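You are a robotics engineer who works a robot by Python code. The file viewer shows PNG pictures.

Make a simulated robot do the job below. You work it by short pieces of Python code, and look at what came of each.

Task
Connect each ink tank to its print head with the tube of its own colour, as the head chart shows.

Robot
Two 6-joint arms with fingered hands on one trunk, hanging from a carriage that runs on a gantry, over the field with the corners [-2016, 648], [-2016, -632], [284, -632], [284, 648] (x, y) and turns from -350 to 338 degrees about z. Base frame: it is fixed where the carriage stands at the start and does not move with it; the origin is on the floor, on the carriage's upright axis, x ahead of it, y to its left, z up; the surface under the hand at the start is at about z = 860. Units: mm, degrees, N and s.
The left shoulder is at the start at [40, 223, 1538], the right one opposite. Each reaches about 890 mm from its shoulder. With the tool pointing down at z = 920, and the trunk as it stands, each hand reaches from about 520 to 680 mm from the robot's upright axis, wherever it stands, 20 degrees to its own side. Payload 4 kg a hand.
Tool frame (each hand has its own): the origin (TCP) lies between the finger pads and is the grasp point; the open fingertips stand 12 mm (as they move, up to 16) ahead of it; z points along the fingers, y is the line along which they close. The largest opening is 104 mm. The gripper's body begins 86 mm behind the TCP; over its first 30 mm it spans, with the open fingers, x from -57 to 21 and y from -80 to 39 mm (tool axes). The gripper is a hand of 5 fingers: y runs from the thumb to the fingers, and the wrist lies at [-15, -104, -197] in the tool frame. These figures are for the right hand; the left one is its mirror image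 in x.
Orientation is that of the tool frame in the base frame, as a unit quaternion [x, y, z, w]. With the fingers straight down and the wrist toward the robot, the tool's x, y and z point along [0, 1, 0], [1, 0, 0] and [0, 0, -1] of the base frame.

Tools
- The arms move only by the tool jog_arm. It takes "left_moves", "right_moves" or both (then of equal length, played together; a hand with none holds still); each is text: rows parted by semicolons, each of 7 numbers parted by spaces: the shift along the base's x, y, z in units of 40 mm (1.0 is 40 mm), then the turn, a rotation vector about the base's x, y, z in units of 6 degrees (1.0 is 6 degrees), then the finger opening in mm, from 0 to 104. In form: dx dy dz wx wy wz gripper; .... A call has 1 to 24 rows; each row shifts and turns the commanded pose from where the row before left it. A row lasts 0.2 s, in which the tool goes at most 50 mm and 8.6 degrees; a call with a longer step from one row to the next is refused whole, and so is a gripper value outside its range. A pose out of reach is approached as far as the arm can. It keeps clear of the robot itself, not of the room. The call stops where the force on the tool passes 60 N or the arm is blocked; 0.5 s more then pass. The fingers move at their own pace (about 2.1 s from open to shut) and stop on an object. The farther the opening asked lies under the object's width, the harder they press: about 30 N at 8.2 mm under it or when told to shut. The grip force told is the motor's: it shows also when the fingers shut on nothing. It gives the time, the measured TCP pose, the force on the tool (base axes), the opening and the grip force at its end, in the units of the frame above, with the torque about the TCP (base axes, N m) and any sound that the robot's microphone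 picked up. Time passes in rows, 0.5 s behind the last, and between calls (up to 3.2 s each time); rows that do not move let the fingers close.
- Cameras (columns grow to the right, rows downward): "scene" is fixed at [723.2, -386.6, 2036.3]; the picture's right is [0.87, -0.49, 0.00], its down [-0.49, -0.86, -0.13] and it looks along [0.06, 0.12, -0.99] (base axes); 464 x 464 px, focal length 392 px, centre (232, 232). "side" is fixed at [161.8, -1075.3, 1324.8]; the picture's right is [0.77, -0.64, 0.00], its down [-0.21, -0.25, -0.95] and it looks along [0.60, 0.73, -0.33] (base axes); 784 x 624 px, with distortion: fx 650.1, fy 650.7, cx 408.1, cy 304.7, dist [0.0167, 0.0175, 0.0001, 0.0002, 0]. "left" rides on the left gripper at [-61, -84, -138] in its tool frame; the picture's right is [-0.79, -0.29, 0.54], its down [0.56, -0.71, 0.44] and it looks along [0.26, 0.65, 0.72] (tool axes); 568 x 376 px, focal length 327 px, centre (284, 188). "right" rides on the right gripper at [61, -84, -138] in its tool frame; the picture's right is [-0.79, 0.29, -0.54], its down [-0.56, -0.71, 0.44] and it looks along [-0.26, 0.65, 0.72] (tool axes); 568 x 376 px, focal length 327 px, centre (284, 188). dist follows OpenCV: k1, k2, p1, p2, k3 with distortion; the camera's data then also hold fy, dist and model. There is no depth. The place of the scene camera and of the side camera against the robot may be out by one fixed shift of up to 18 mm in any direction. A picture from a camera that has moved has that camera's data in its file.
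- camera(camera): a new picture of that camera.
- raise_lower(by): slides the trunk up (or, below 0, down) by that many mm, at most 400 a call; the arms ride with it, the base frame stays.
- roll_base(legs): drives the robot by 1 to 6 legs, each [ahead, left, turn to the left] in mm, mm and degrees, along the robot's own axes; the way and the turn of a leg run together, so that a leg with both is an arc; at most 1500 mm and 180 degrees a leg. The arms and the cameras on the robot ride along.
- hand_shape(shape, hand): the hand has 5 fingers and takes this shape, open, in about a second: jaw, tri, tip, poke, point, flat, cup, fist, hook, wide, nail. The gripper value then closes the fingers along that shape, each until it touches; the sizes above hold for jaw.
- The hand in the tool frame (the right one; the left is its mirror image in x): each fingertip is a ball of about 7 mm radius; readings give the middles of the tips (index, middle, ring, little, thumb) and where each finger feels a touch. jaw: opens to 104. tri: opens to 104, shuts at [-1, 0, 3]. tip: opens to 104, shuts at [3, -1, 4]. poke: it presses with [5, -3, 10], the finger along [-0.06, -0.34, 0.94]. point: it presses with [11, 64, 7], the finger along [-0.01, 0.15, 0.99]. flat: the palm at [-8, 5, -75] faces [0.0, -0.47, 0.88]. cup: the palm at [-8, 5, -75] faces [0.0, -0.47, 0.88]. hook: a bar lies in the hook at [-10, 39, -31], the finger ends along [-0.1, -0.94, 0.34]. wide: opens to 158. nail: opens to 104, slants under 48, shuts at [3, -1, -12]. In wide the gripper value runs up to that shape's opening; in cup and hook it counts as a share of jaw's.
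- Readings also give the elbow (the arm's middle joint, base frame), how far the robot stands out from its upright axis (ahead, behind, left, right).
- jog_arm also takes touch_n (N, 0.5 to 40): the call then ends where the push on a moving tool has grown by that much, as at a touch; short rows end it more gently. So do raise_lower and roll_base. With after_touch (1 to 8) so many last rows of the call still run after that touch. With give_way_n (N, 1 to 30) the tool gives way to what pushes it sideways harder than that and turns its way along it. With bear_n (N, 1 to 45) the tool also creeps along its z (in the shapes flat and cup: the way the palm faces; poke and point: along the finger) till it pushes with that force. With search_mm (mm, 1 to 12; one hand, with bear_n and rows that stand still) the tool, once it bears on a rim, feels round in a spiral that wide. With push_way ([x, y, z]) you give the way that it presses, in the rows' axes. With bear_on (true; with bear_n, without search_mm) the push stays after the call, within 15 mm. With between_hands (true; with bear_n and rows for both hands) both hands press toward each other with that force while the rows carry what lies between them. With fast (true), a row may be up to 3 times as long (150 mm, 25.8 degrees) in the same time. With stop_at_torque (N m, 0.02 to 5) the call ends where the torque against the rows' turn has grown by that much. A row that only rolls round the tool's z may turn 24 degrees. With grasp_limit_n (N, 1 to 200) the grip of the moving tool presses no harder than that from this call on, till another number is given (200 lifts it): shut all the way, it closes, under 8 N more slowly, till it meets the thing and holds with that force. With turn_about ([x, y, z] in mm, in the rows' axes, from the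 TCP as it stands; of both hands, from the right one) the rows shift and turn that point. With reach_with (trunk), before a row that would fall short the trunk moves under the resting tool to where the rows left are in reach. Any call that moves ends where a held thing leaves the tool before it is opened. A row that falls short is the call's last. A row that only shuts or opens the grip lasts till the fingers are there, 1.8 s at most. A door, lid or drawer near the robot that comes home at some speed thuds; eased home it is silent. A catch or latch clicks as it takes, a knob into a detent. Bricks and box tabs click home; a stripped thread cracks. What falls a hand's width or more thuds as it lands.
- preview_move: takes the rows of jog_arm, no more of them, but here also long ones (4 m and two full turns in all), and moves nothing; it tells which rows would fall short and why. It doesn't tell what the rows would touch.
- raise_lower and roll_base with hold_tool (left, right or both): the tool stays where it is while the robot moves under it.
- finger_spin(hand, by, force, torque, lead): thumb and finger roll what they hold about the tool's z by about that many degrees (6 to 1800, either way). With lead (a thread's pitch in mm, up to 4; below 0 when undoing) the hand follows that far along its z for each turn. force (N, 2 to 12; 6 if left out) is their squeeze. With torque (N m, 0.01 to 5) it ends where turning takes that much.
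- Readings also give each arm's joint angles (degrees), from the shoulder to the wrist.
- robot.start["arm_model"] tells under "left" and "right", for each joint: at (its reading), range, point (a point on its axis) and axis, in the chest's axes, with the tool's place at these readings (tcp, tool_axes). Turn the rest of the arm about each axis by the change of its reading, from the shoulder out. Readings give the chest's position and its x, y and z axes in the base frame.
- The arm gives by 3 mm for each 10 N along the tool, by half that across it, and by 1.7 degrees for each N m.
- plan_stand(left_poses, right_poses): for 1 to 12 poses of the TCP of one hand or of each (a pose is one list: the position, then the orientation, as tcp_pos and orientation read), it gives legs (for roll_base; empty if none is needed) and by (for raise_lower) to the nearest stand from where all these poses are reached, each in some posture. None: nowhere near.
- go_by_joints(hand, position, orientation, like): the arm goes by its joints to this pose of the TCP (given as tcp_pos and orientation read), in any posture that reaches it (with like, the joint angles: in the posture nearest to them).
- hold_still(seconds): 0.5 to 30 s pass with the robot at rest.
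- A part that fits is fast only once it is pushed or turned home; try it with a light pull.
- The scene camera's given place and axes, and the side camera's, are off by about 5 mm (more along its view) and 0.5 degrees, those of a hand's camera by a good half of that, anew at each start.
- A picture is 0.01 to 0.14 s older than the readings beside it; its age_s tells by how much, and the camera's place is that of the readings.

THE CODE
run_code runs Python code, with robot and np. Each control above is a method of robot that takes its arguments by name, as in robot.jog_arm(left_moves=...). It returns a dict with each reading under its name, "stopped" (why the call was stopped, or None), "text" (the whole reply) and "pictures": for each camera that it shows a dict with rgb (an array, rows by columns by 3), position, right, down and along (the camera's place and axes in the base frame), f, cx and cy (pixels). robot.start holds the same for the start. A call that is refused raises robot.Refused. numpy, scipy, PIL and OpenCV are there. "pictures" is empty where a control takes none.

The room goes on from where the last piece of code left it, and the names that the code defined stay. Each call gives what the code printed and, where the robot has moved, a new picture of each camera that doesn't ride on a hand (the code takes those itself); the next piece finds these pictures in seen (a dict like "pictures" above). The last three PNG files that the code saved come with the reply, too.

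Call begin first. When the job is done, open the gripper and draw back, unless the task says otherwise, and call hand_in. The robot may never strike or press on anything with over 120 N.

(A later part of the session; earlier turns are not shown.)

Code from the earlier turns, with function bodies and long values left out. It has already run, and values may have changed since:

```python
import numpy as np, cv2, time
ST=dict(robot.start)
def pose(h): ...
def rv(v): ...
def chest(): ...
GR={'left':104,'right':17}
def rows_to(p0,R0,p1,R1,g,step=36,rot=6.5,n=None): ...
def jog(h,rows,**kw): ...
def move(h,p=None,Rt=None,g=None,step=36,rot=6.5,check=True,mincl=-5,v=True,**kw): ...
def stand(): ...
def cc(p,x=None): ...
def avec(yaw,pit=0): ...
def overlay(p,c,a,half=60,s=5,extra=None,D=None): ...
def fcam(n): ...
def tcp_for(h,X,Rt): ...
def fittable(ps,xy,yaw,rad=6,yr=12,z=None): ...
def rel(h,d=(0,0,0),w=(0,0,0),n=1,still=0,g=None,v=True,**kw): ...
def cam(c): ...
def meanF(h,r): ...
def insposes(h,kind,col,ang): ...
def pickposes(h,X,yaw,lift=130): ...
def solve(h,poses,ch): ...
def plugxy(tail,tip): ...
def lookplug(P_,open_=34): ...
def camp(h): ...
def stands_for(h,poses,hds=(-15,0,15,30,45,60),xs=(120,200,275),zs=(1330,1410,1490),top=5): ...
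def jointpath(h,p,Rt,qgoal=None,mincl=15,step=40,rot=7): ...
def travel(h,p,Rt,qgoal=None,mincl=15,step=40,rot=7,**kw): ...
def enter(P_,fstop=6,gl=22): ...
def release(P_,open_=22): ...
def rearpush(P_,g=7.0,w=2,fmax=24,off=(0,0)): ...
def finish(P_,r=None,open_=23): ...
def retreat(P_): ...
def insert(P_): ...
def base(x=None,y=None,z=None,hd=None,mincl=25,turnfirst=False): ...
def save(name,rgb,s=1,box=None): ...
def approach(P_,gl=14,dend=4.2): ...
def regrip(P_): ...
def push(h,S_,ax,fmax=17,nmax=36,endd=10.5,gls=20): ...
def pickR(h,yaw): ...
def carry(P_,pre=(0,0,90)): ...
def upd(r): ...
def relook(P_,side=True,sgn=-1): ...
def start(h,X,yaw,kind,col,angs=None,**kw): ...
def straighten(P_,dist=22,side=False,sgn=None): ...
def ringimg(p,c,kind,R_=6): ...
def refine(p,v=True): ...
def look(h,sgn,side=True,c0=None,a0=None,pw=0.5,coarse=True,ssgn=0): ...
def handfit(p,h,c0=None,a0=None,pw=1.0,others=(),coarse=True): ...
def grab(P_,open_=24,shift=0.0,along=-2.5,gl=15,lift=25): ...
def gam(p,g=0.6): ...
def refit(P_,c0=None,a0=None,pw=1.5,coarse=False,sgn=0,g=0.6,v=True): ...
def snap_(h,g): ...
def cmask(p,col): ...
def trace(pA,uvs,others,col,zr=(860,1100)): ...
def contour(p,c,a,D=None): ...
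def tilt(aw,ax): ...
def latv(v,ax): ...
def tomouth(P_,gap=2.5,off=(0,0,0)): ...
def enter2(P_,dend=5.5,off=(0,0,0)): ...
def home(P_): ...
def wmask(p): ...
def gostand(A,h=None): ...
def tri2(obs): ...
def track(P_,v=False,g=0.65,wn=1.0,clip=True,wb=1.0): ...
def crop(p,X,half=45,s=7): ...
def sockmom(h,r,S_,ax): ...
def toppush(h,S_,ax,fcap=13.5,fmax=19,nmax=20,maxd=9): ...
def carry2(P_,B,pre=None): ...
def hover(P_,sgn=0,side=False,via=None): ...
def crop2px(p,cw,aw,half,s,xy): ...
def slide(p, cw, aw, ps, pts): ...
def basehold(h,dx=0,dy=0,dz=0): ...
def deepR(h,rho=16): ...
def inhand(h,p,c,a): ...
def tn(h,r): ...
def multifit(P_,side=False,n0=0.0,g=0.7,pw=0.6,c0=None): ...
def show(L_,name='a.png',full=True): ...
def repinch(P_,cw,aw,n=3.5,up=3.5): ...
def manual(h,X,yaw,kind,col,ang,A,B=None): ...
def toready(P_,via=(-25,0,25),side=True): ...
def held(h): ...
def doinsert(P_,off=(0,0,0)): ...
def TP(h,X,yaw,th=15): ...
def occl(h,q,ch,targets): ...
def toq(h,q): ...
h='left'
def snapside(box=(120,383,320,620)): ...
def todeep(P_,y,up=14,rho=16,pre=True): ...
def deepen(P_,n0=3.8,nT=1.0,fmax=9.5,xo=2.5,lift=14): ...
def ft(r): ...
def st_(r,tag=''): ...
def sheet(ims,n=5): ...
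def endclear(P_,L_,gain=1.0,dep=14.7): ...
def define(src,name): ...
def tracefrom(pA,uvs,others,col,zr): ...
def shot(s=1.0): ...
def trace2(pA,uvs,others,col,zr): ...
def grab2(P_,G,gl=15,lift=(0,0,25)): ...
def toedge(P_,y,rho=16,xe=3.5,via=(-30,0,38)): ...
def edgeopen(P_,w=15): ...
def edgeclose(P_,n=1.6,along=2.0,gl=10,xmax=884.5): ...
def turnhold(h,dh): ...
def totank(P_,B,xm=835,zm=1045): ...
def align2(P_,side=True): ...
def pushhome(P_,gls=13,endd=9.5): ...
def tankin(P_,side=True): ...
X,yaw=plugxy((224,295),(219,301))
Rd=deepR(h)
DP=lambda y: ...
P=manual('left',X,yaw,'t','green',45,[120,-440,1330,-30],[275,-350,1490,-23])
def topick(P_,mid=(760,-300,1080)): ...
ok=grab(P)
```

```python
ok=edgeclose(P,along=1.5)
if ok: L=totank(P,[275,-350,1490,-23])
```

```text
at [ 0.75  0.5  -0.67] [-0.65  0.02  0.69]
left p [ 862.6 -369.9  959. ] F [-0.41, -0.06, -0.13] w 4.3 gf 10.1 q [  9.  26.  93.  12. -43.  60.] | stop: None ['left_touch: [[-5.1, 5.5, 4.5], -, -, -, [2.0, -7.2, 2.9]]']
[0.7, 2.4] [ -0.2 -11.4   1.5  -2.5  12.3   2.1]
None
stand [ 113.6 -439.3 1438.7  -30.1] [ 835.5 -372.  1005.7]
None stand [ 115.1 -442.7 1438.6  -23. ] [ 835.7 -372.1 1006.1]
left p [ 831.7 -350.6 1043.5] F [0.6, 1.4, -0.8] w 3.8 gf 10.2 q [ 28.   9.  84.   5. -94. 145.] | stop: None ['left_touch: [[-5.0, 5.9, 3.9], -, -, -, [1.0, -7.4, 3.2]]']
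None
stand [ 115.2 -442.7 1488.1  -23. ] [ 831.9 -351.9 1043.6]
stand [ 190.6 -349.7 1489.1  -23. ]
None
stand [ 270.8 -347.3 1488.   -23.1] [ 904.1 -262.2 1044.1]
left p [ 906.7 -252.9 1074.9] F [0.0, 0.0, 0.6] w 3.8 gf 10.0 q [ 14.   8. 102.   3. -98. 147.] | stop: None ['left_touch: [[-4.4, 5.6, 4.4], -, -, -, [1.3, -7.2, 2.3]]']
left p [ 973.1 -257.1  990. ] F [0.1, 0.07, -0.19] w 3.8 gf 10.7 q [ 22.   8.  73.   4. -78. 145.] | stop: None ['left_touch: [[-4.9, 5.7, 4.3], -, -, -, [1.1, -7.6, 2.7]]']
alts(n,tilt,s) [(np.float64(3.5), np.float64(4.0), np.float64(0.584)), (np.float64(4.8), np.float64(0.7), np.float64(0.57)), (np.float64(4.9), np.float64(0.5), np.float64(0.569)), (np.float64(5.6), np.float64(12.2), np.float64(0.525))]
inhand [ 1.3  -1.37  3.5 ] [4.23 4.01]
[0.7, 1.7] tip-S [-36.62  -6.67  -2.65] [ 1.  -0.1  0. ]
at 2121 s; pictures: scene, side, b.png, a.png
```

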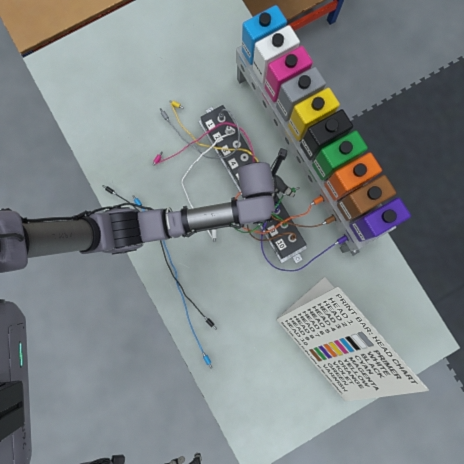

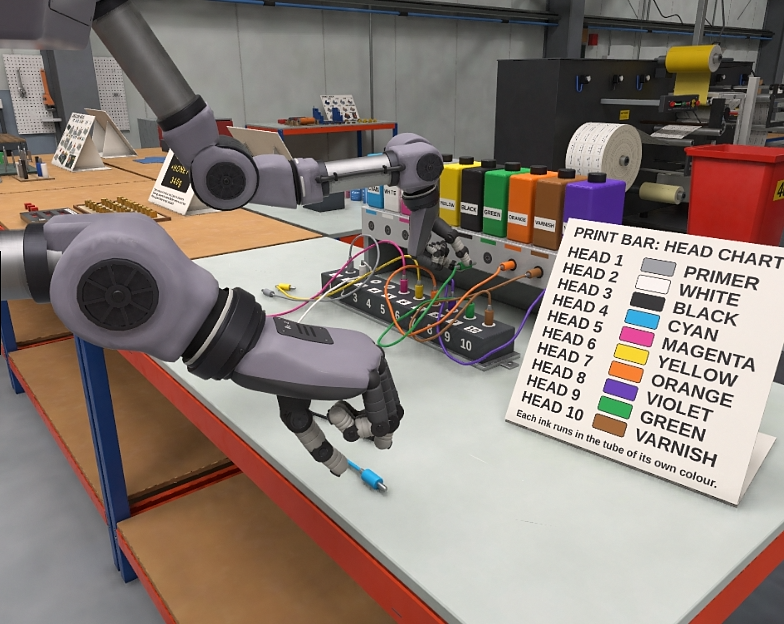

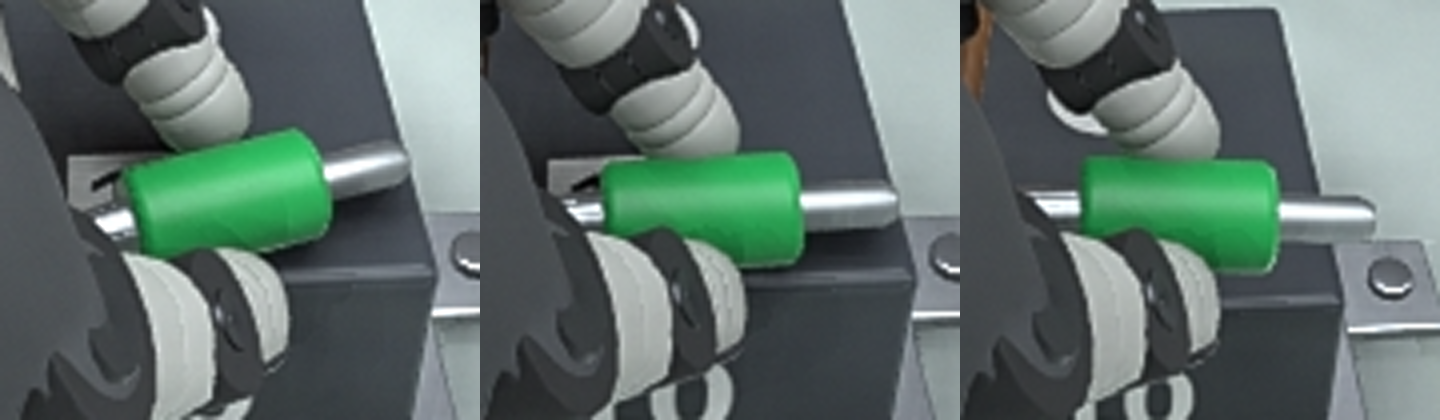

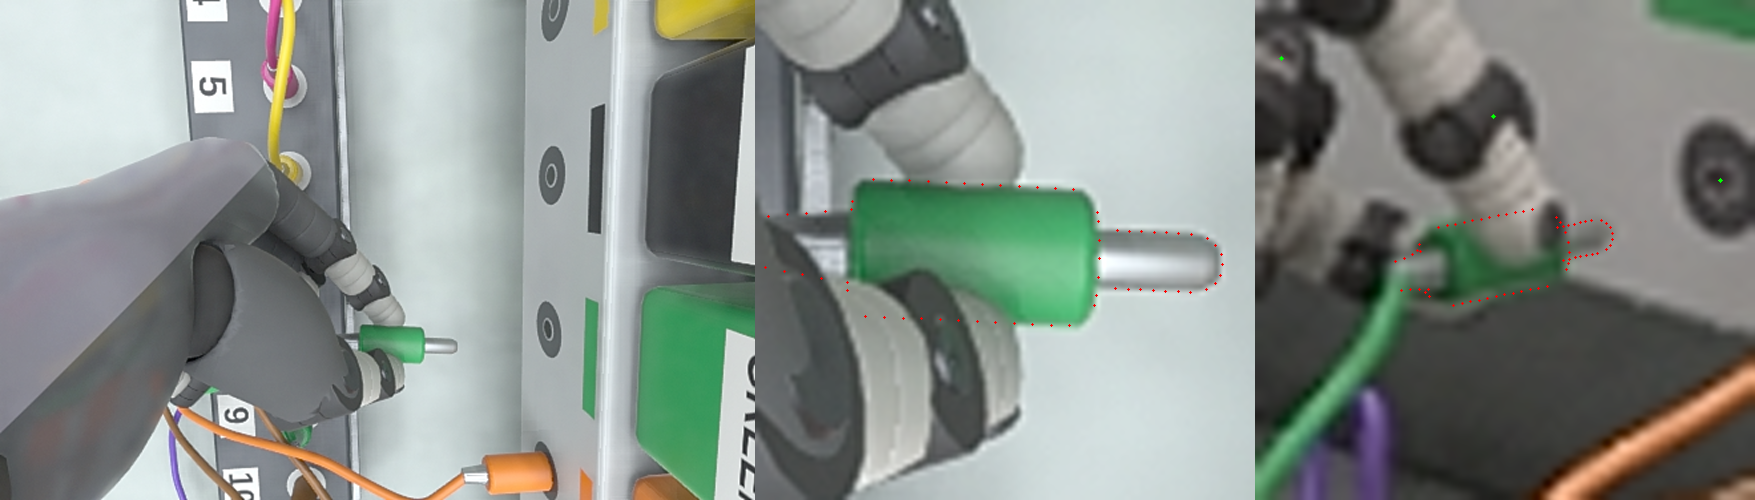

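```python
tankin(P)
```

```text
alts(n,tilt,s) [(np.float64(3.2), np.float64(2.5), np.float64(0.558)), (np.float64(3.3), np.float64(2.4), np.float64(0.558)), (np.float64(3.2), np.float64(2.5), np.float64(0.558)), (np.float64(2.8), np.float64(-5.2), np.float64(0.492))]
inhand [ 1.09 -1.4   3.23] [5.2 2.5]
[-16.79   0.46   1.88] [ 1.   -0.02  0.03]
alts(n,tilt,s) [(np.float64(3.5), np.float64(0.4), np.float64(0.531)), (np.float64(3.5), np.float64(0.5), np.float64(0.531)), (np.float64(3.5), np.float64(0.4), np.float64(0.531)), (np.float64(3.5), np.float64(0.5), np.float64(0.531))]
inhand [ 1.32 -1.48  3.5 ] [6.18 0.44]
[-7.07  0.8   1.71] [1.   0.01 0.06] [ -0.2 -11.4   1.5  -2.5  12.3   2.1]
mouth: ball off [ 0.   -0.18 -0.43] gap 2.5 axis [1.   0.01 0.05] tilt 2.7 s 0.4
[-1.5 0.0 l[-0.2 -0.2] t3] [0.2 -0.2 l[-0.4 -0.2] t5] [0.9 0.2 l[0.1 0.1] t2] [2.6 0.1 l[-0.3 -0.1] t2] [3.2 0.5 l[ 0.2 -0.3] t3] [4.7 1.8 l[ 0.2 -0.3] t3] [4.6 3.0 l[ 0.1 -0.7] t2] [5.0 3.7 l[0.  0.3] t2] [5.0 3.8 l[ 0.1 -0. ] t2] [6.3 4.2 l[0.1 0.1] t3] [8.5 3.2 l[-0.1 -0.5] t3] entered ball [5.38 0.68 1.41] axis [1.   0.03 0.05] [-3.18 -0.13 -0.54]
12 steps [16.0 11.9N e(-0.5,-2.7) F(-0.9,-1.3) u(0.02,-0.01) w3.3 g20 s2.8] [16.3 12.1N e(-0.1,-2.2) F(-0.9,-1.1) u(0.03,0.00) w3.3 g20 s2.8] [12.3 9.3N e(2.4,-2.9) F(-1.8,-1.1) u(0.01,0.01) w3.3 g20 s1.6 ['heard: snap']]
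pressed [-12.79   1.33   0.38] []
unloaded [-4.53  0.62 -1.84]
gap,tilt,off [-0.77 -1.36  1.62 -0.24 -0.05] s 0.53
left p [ 941.4 -220.8 1110.4] F [1.6, 0.3, -0.5] w 24.8 gf 0.0 q [  19.   14.   99.    8. -102.  152.] | stop: None []
DONE t green
at 2161 s; pictures: scene, side, a.png, b.png, c.png
```

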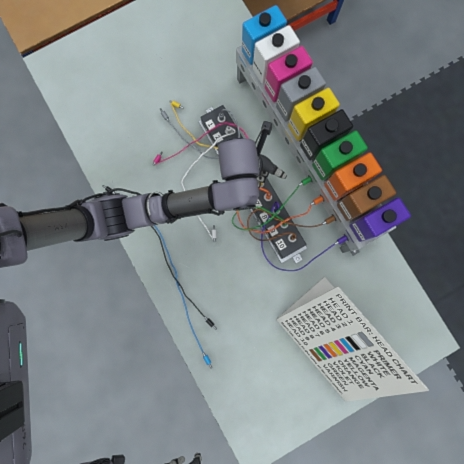

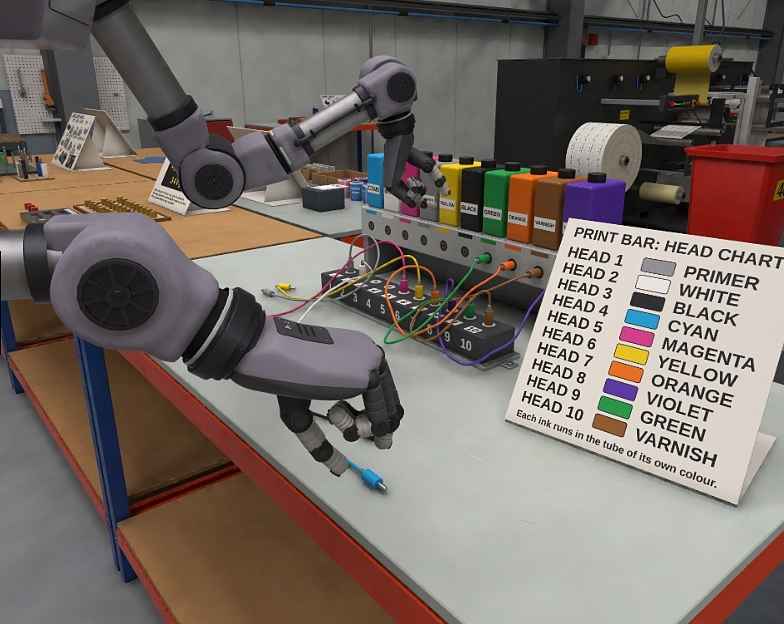

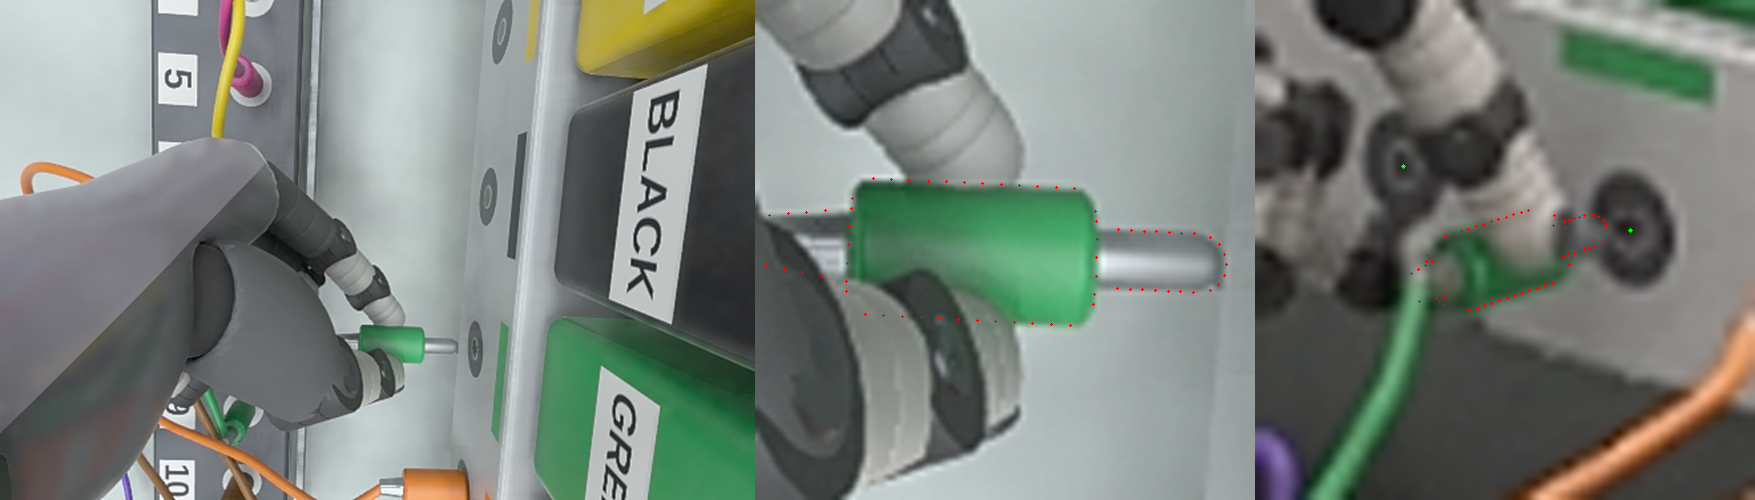

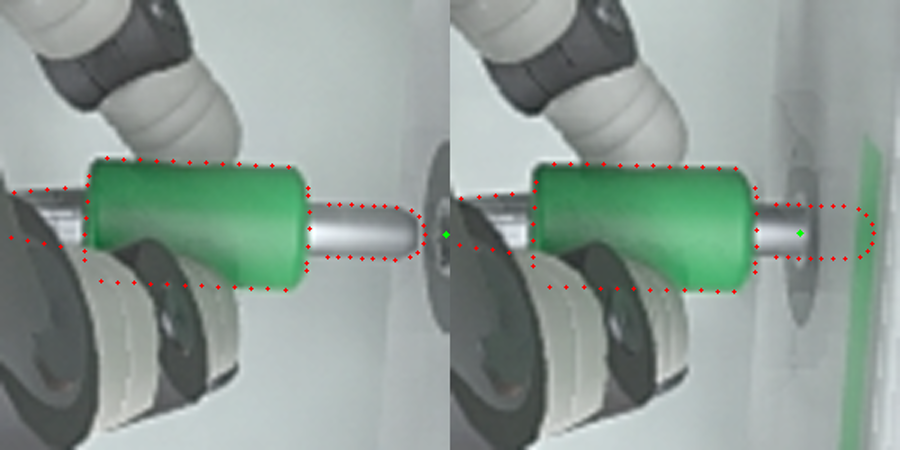

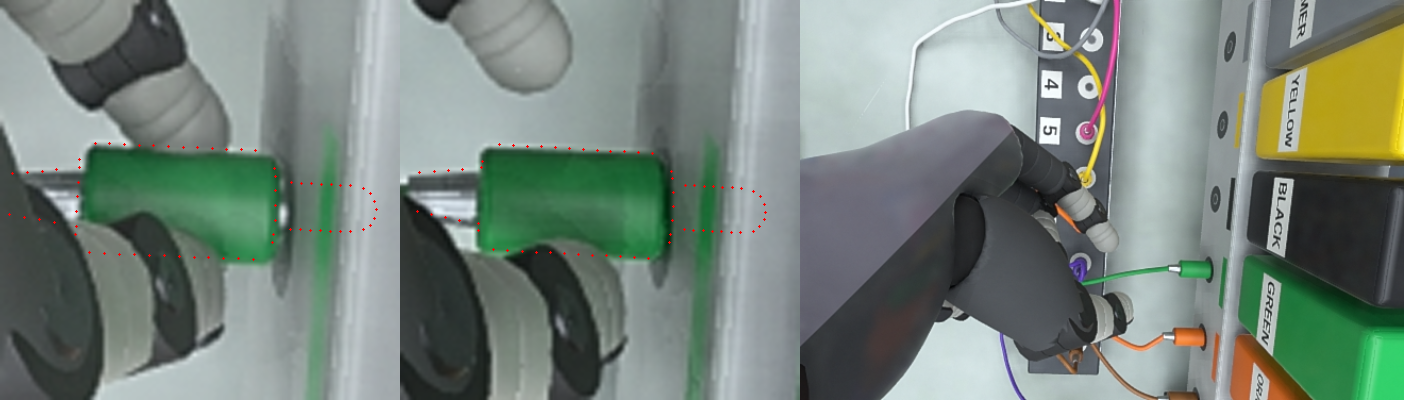

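```python
rel(h,(-60,0,15),n=3,v=False)
base(x=200,y=-60)
P0,p=camp(h);print(P0)
p1=refine(cc(cam(h)))
p_,R_=TP(h,[800,60,1050],-90,20);o=solve(h,[(p_,R_)],chest());print(o)
travel(h,p_,R_,o[1][0] if o else None);rel(h,still=2,v=False)
p2=refine(cc(cam(h)));ps=fcam('side');pc=fcam('scene')
save('a.png',p1['rgb'],2);save('b.png',p2['rgb'],2)
save('c.png',np.hstack([cv2.resize(ps['rgb'][220:380,230:450],None,fx=4.5,fy=4.5,interpolation=cv2.INTER_CUBIC),cv2.resize(pc['rgb'][80:260,130:290],None,fx=4,fy=4,interpolation=cv2.INTER_CUBIC)]))
```

```text
stand [ 202.   -64.9 1488.5  -23.1]
[ 816.85   64.47 1126.07]
rings ['h3', 't1', 't2', 't3', 't4'] corr [ 1.01 -0.36  0.1  -0.04 -0.03  0.01] res 0.1
(65.0, [array([ -0.97,  14.44, 109.44,   2.87, -69.35,  49.2 ])])
left p [ 800.4   64.2 1052.2] F [0.3, -1.3, -0.2] w 24.8 gf 0.1 q [ -1.  14. 109.   3. -69.  49.] | stop: None []
rings ['h3', 'h4', 't1', 't2', 't3', 't4', 't5', 't6'] corr [ 0.11 -0.69 -1.22 -0.03  0.05 -0.  ] res 0.12
at 2169 s; pictures: scene, side, a.png, b.png, c.png
```

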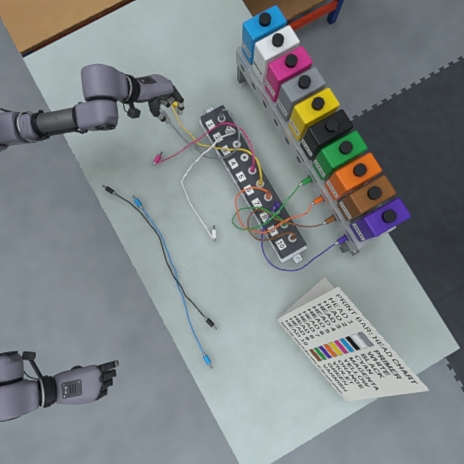

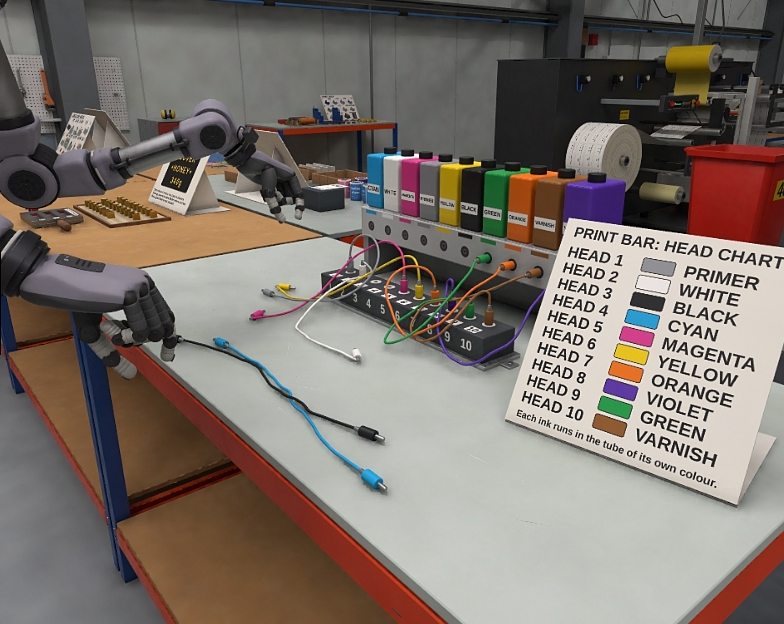

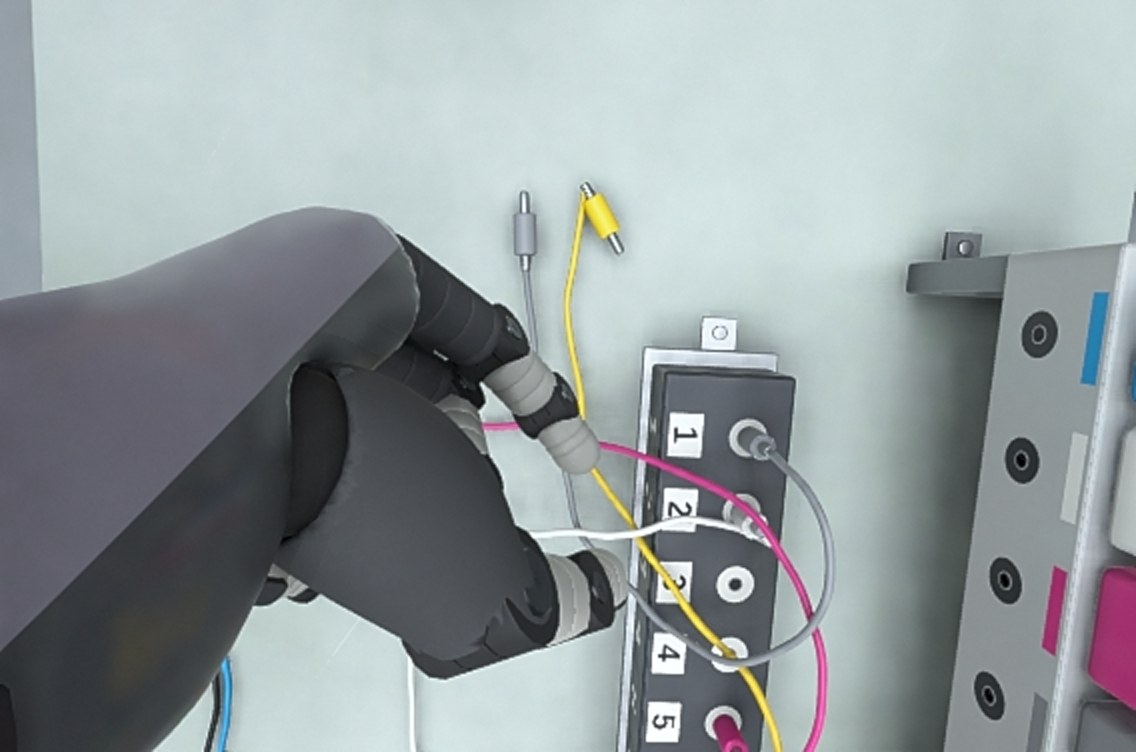

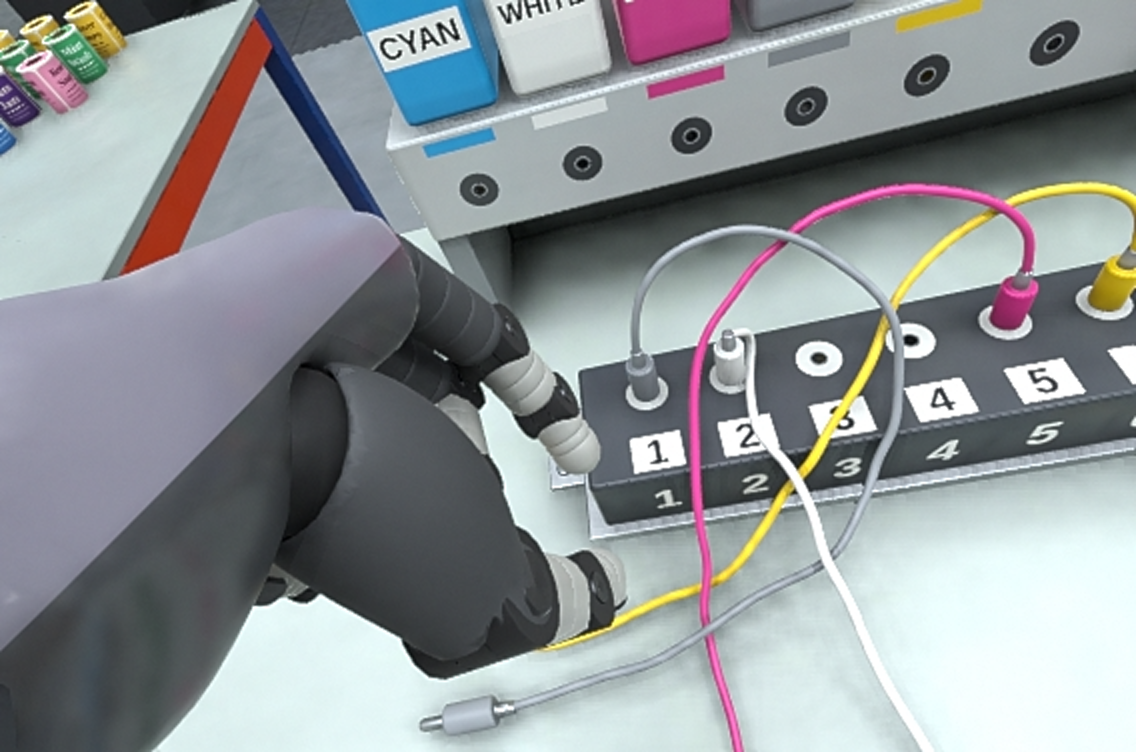

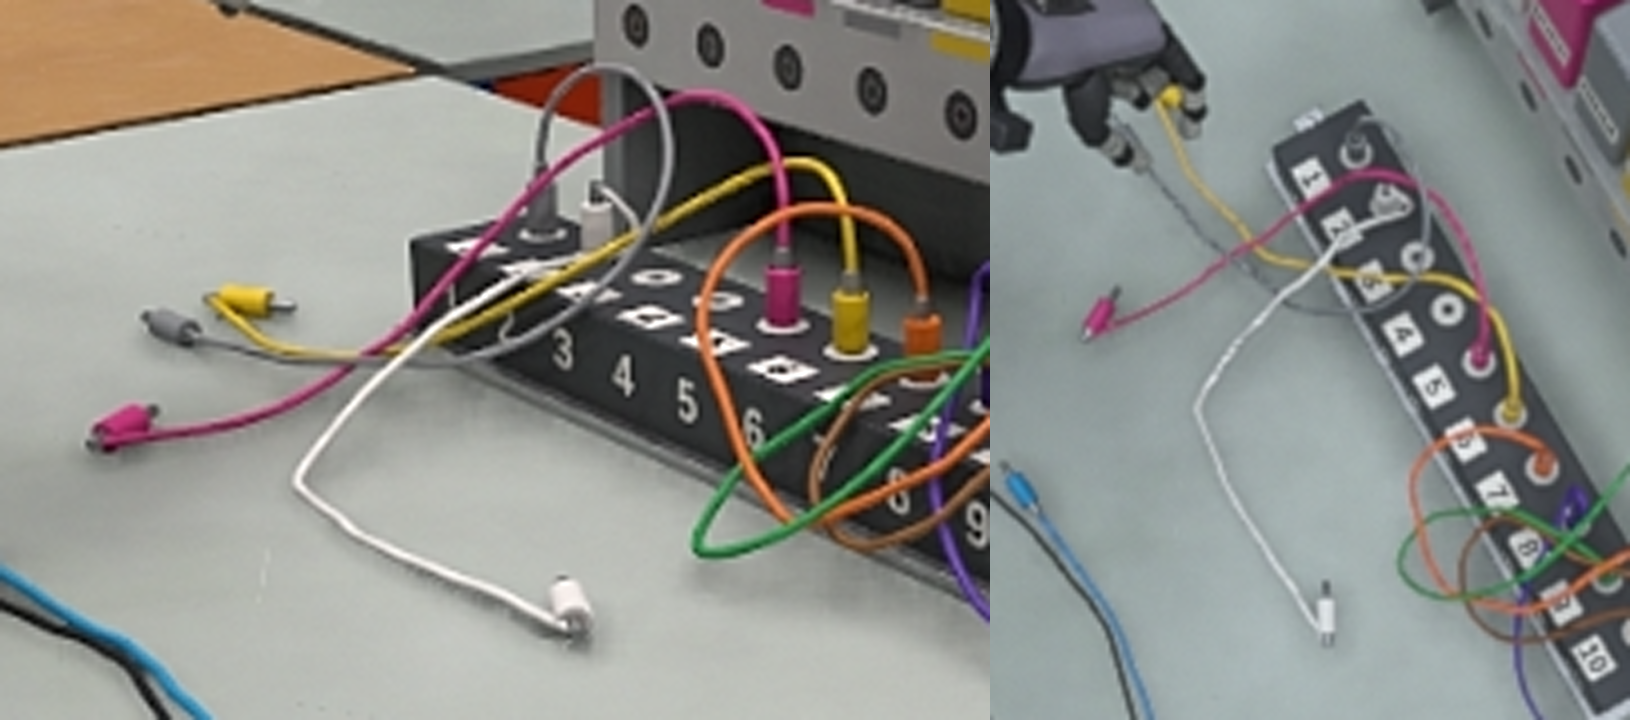

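```python
print('yellow');TY=trace(p2,np.array([(1085,187),(1020,198),(960,232),(910,280),(880,340),(855,390),(825,438),(790,485),(755,545)])/2,[ps,p1],'yellow',(865,1040))
print('magenta');TM=trace(p2,np.array([(1010,212),(930,188),(850,203),(760,260),(712,325),(696,400),(697,480)])/2,[ps,p1],'magenta',(865,1060))
X,yaw=plugxy((210.5,322),(216,329));print(X,yaw)
res=stands_for(h,pickposes(h,X,-75)+DP(-375),hds=(15,30,45),xs=(0,60,120),zs=(1330,1410),top=6)
print()
res=stands_for(h,insposes(h,'h','black',-30),hds=(0,15,30),xs=(60,120,200),zs=(1330,1410),top=6)
```

```text
yellow
[542.5  94.1] [ 944.29 -159.42  983.5 ] [(np.float64(982.0), 0.97), (np.float64(983.5), 0.96)]
[510.5  99.6] [ 942.22 -131.61  987.5 ] [(np.float64(972.5), 0.89), (np.float64(991.0), 0.96)]
[480.4 116.2] [ 941.07 -108.99  976.5 ] [(np.float64(936.5), 0.98), (np.float64(976.0), 0.96)]
[455.1 140.2] [932.76 -86.66 961.  ] [(np.float64(894.0), 0.98), (np.float64(961.5), 0.99)]
[439.9 170.4] [914.56 -68.97 944.  ] [(np.float64(943.5), 0.2), (np.float64(944.5), 0.98)]
[427.4 195.4] [896.83 -52.87 933.  ] [(np.float64(933.0), 0.9), (np.float64(935.5), 0.95)]
[412.4 219.6] [881.49 -35.35 920.  ] [(np.float64(919.5), 0.91), (np.float64(920.0), 0.97)]
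[394.5 243.2] [867.5  -15.15 905.5 ] [(np.float64(905.5), 0.97), (np.float64(907.5), 0.87)]
[376.9 272. ] [848.39   6.61 889.  ] [(np.float64(889.0), 0.88), (np.float64(888.5), 0.92)]
magenta
[505.6 106.5] [ 909.73 -106.04 1014.  ] [(np.float64(1014.0), 0.8), (np.float64(1012.5), 1.0)]
[465.4  94.8] [ 947.24  -94.41 1000.  ] [(np.float64(994.5), 0.81), (np.float64(1046.0), 1.0)]
[425.3 101.2] [ 950.24  -61.97 1000.5 ] [(np.float64(977.5), 0.88), (np.float64(1001.0), 0.94)]
[380.4 130.3] [943.52 -21.09 984.  ] [(np.float64(983.5), 0.82), (np.float64(984.0), 0.95)]
[356.2 162.4] [928.1    5.68 964.5 ] [(np.float64(964.5), 0.51), (np.float64(964.0), 0.97)]
[347.5 200.5] [903.58  20.73 940.  ] [(np.float64(940.0), 0.68), (np.float64(937.5), 0.97)]
[348.3 240.5] [874.71  27.65 913.5 ] [(np.float64(913.5), 0.9), (np.float64(913.5), 0.99)]
[ 608.25 -461.65  867.3 ] -80.72354113745902
58.2 [   0. -375. 1330.  -45.] [ -5.   9. 105. -17. -65.  93.] [49, 14, 144, 56, 9] 31
55.2 [  60. -600. 1330.  -15.] [ -5.   5. 110.   1. -61.  59.] [49, 14, 144, 56, 9] 31
54.8 [   0. -450. 1330.  -30.] [  1.   1. 101. -14. -61.  74.] [49, 14, 144, 56, 9] 31
54.3 [ 120. -600. 1410.  -15.] [-15.   2. 104.  -2. -46.  58.] [49, 14, 144, 56, 9] 24
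53.2 [   0. -300. 1330.  -45.] [  4.  -2.  96. -26. -64.  90.] [49, 14, 144, 56, 9] 31
52.2 [   0. -525. 1330.  -30.] [ -6.  14. 107.  -3. -60.  79.] [49, 14, 144, 56, 9] 31

62.6 [ 200. -375. 1330.    0.] [ 27.   9.  79.  30. -37. -79.] [122, 61, 17] 96
62.6 [ 200. -300. 1330.  -15.] [ 12.  19.  93.  12. -33. -50.] [115, 61, 17] 96
62.4 [ 200. -225. 1330.  -15.] [ 15.   7.  92.   2. -35. -52.] [102, 61, 17] 96
59.2 [ 200. -450. 1330.    0.] [ 29.  18.  74.  45. -36. -86.] [136, 61, 17] 96
58.5 [ 200. -375. 1330.  -15.] [  9.  31.  91.  24. -28. -49.] [136, 61, 17] 96
57.8 [ 200. -150. 1330.  -30.] [  5.  17.  98. -17. -36. -22.] [93, 61, 17] 93
at 2169 s; pictures: none, as the robot has not moved
```

```python
res=stands_for(h,pickposes(h,X,-75)+DP(-122),hds=(15,30,45),xs=(0,60,120),zs=(1330,1410),top=5)
res=stands_for(h,DP(-122)+insposes(h,'h','black',-30),hds=(0,15,30),xs=(120,200),zs=(1330,1410),top=5)
```

```text
62.6 [ 200. -375. 1330.    0.] [ 25.  10.  77.  36. -48.  13.] [56, 9, 122, 61, 17] 37
62.6 [ 200. -300. 1330.  -15.] [  9.  20.  93.  26. -43.  37.] [56, 9, 115, 61, 17] 37
62.4 [ 200. -225. 1330.  -15.] [ 13.   8.  92.  15. -45.  36.] [56, 9, 102, 61, 17] 37
59.2 [ 200. -450. 1330.    0.] [ 28.  19.  71.  49. -48.   7.] [56, 9, 136, 61, 17] 37
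58.5 [ 200. -375. 1330.  -15.] [  6.  32.  91.  40. -38.  35.] [56, 9, 136, 61, 17] 37
at 2169 s; pictures: none, as the robot has not moved
```

```python
P=manual('left',X,-77,'h','black',-30,[0,-460,1330,-30],[200,-280,1330,-15])
topick(P)
```

```text
pick 63.3 [ -0.   3. 103. -10. -61.  72.] ins 63.1 [ 12.  14.  86.  10. -27. -52.] {'table': (58, 18), 'bar': (17, 19), 'rack': (106, 17), 'tanks': (122, 16), 'cam': (894, 0), 'bench2': (533, 11), 'chart': (412, 15)}
stand [   0.1 -457.8 1489.   -23. ]
stand [   6.1 -452.7 1489.   -30.1]
left p [ 627.7 -416.1 1134.2] F [-0.9, 0.5, -0.7] w 24.8 gf 0.1 q [  8.   8. 114. -11. -85.  65.] | stop: None []
stand [   6.1 -452.7 1332.2  -30.1]
left p [ 601.  -421.5  995.4] F [1.3, 0.8, 0.4] w 35.2 gf 0.2 q [  2.  12. 123.  -2. -84.  73.] | stop: None []
plug [ 607.33 -463.63  867.3 ] -75.6 0.69
at 2180 s; pictures: scene, side, a.png
```

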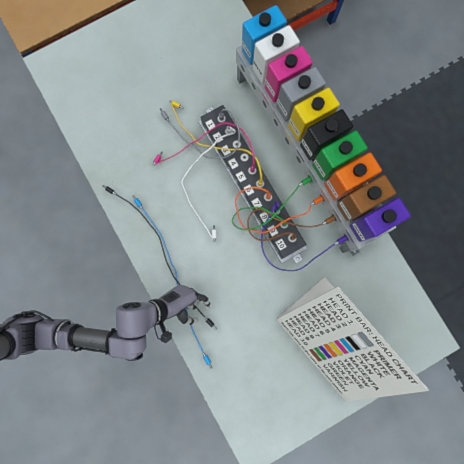

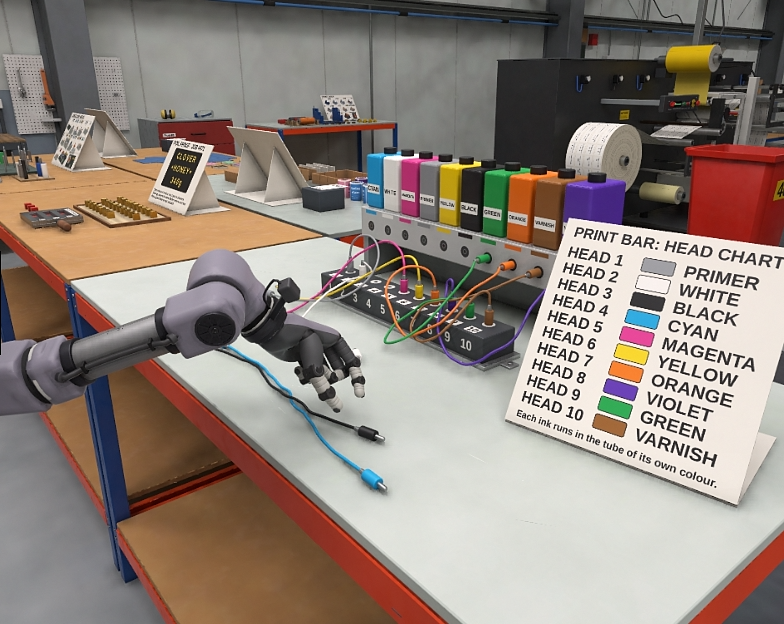

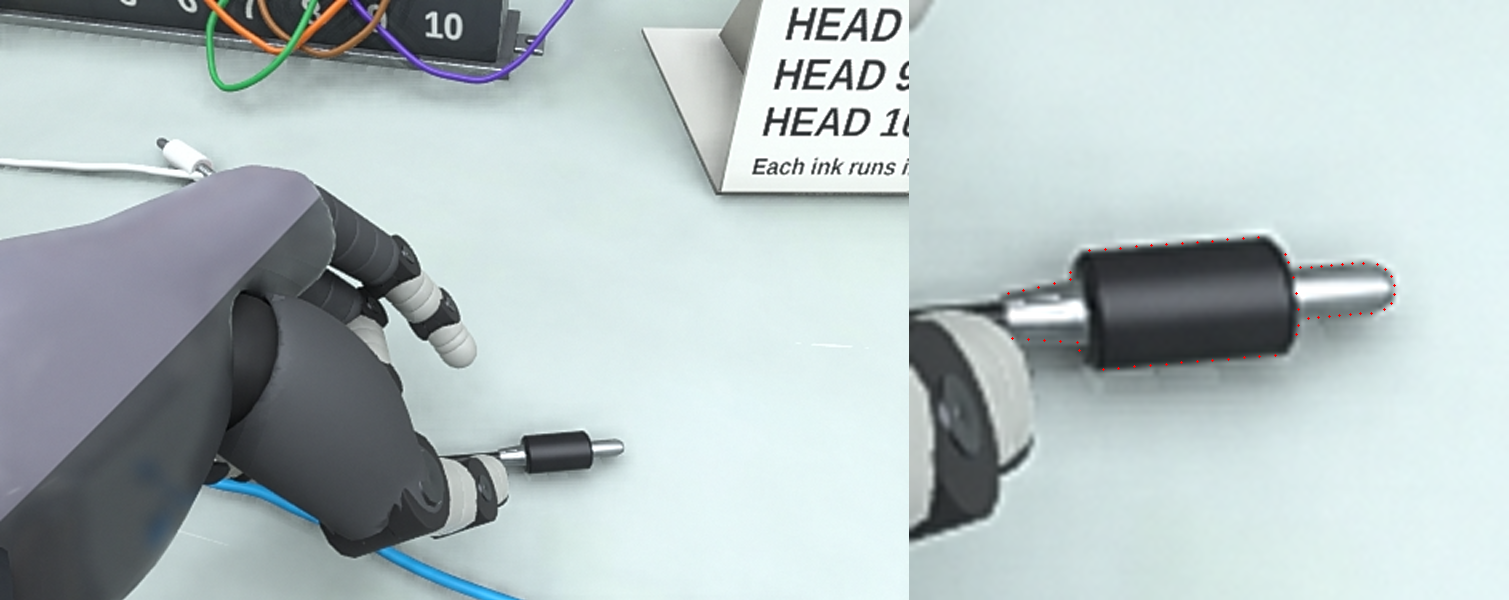

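```python
def swing(P_,dy,open_=26):
    # holding the plug just above the table: turn it about its tail, set down and open
    h=P_['h'];c,y=P_['X'],P_['yaw'];tail=c-avec(y)*23;p0,R0_=pose(h)
    rows=[];a,b=p0,R0_;n=int(abs(dy)/5)+1
    for i in range(1,n+1):
        Rz=rv([0,0,dy*i/n]);p1=np.r_[tail[:2],0]+Rz@(p0-np.r_[tail[:2],0]);R1=Rz@R0_;rows+=rows_to(a,b,p1,R1,0,30,8,n=1);a,b=p1,R1
    jog(h,rows)
    P0,p=camp(h);rel(h,[0,0,873-P0[2]],n=2,still=2,v=False)
    for i in range(6):
        r=rel(h,(0,0,-1.0),still=3,v=False)
        if meanF(h,r)[2]>1.0: break
    rel(h,(0,0,1),v=False);GR[h]=open_;rel(h,still=1,v=False);P0,p=camp(h)
    y2=y+dy;rel(h,-avec(y2)*25+[0,0,35],n=4,still=2,v=False)
    p=cc(cam(h));c,y,s=fittable([p],P0+avec(y2)*2.5,y2,rad=8,yr=21);print('plug',c,round(y,1),round(s,2));P_['X'],P_['yaw']=c,y
    save('a.png',np.hstack([cv2.resize(p['rgb'],None,fx=1.6,fy=1.6,interpolation=cv2.INTER_CUBIC)[:600],overlay(p,c,avec(y),60,5)]));return s
ok=grab(P,lift=6)
if held(h): swing(P,-45)
```

```text
touch at [2.38 0.37 0.29] [-0.73  0.42  2.78] [[-3.0, 18.7, 11.7], None, None, None, [4.7, -22.5, 11.8]]
left p [ 606.9 -458.1  870.5] F [-1.1, -0.87, 5.06] w 6.3 gf 14.9 q [ -0.   2. 103. -12. -61.  74.] | stop: None ['left_touch: [[-3.7, 5.5, 4.9], -, -, -, [1.0, -10.5, 5.7]]']
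left p [ 605.9 -454.7  875.2] F [-0.06, 0.32, -0.13] w 7.2 gf 6.7 q [ -1.   2. 104. -12. -62.  74.] | stop: None ['left_touch: [[-4.6, 5.7, 4.9], -, -, -, [-0.9, -7.1, 5.4]]']
[-6.1, 10.7, 3.6] [0.3, -13.4, 3.2] []
handfit c(a,b,n)=[ 1.96 -1.47  3.68] ang(b,n)=[2.18 0.39] tip=[29.64 -0.42  3.88] s=0.284
plug [ 593.19 -465.99  867.3 ] -101.3 0.66
at 2202 s; pictures: scene, side, c.png, a.png
```

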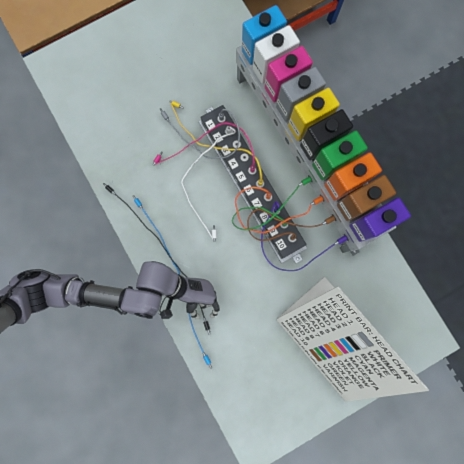

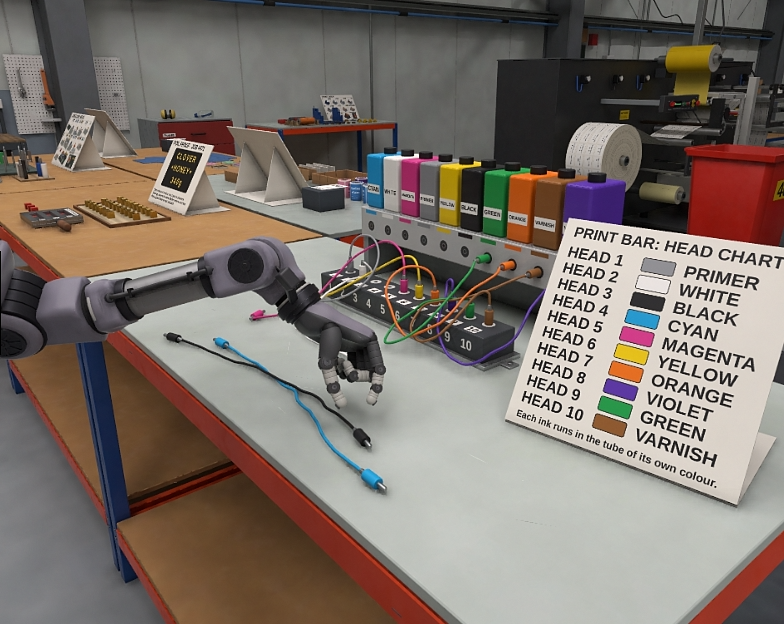

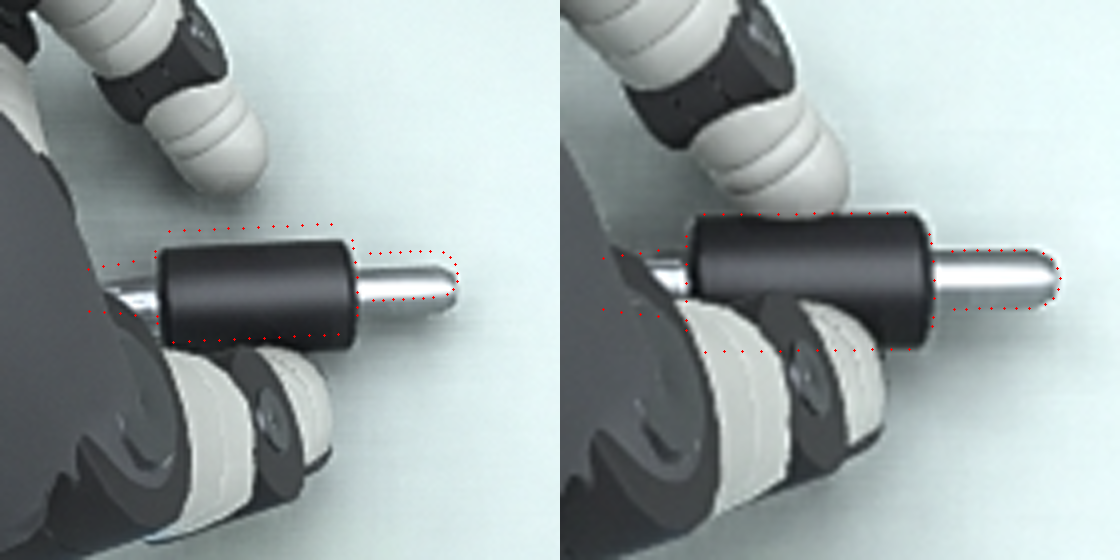

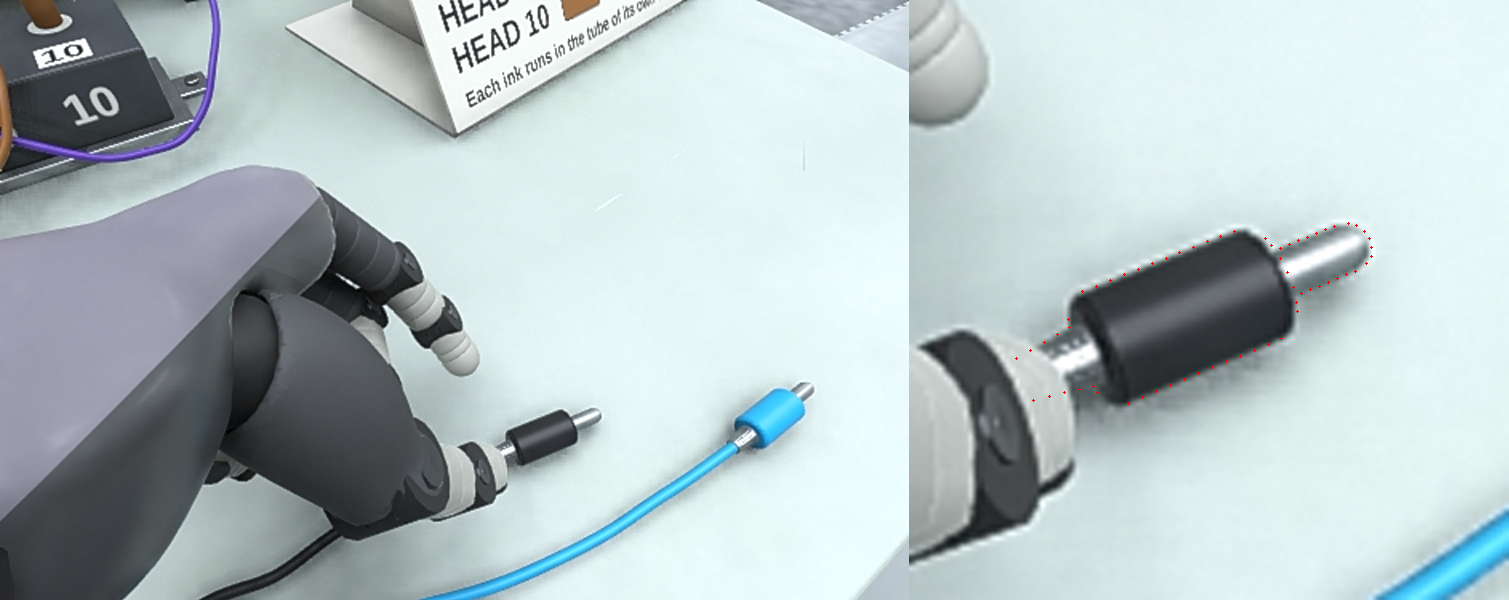

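```python
ok=grab(P);print(ok,tn(h,ST))
if held(h):
    move(h,*TP(h,[690,-430,930],-80,35),step=16,rot=5,v=False)
    base(x=110)
    toedge(P,-377);edgeopen(P)
```

```text
touch at [0.41 0.26 0.89] [-0.26 -0.36  2.23] [[-4.0, 19.7, 11.6], None, None, None, None]
left p [ 594.7 -458.8  871.2] F [-0.91, -0.99, 3.95] w 9.4 gf 14.3 q [ -1.  13. 105.  17. -61.  48.] | stop: None ['left_touch: [[-3.8, 4.9, 4.7], -, -, -, [1.1, -9.5, 5.0]]']
left p [ 593.8 -459.2  894.4] F [-0.4, -0.1, -0.04] w 9.9 gf 6.9 q [ -0.  14. 109.  17. -65.  50.] | stop: None ['left_touch: [[-3.9, 5.7, 4.8], -, -, -, [-0.9, -6.4, 4.2]]']
[-5.4, 9.8, 4.2] [0.1, -13.1, 2.1] []
handfit c(a,b,n)=[ 3.1  -2.41  4.48] ang(b,n)=[ 2.53 -0.41] tip=[30.77 -1.18  4.28] s=0.364
True [1.7, 1.9]
stand [ 107.3 -457.1 1332.5  -30.2]
left p [ 851.8 -370.   965.8] F [-0.3, 0.4, -0.2] w 9.2 gf 6.8 q [  7.  29.  95.  16. -43.  60.] | stop: None ['left_touch: [[-4.0, 5.7, 4.5], -, -, -, [-0.5, -7.6, 4.0]]']
contact [ 882.51 -374.72  926.61] n 4.1 [-0.3   0.45  2.75] [1.3, 2.4] 9.1
plug [ 884.83 -377.14  922.65] -83.1 0.31 pinch [ 881.93 -374.97  925.85]
at 2230 s; pictures: scene, side, c.png, a.png
```

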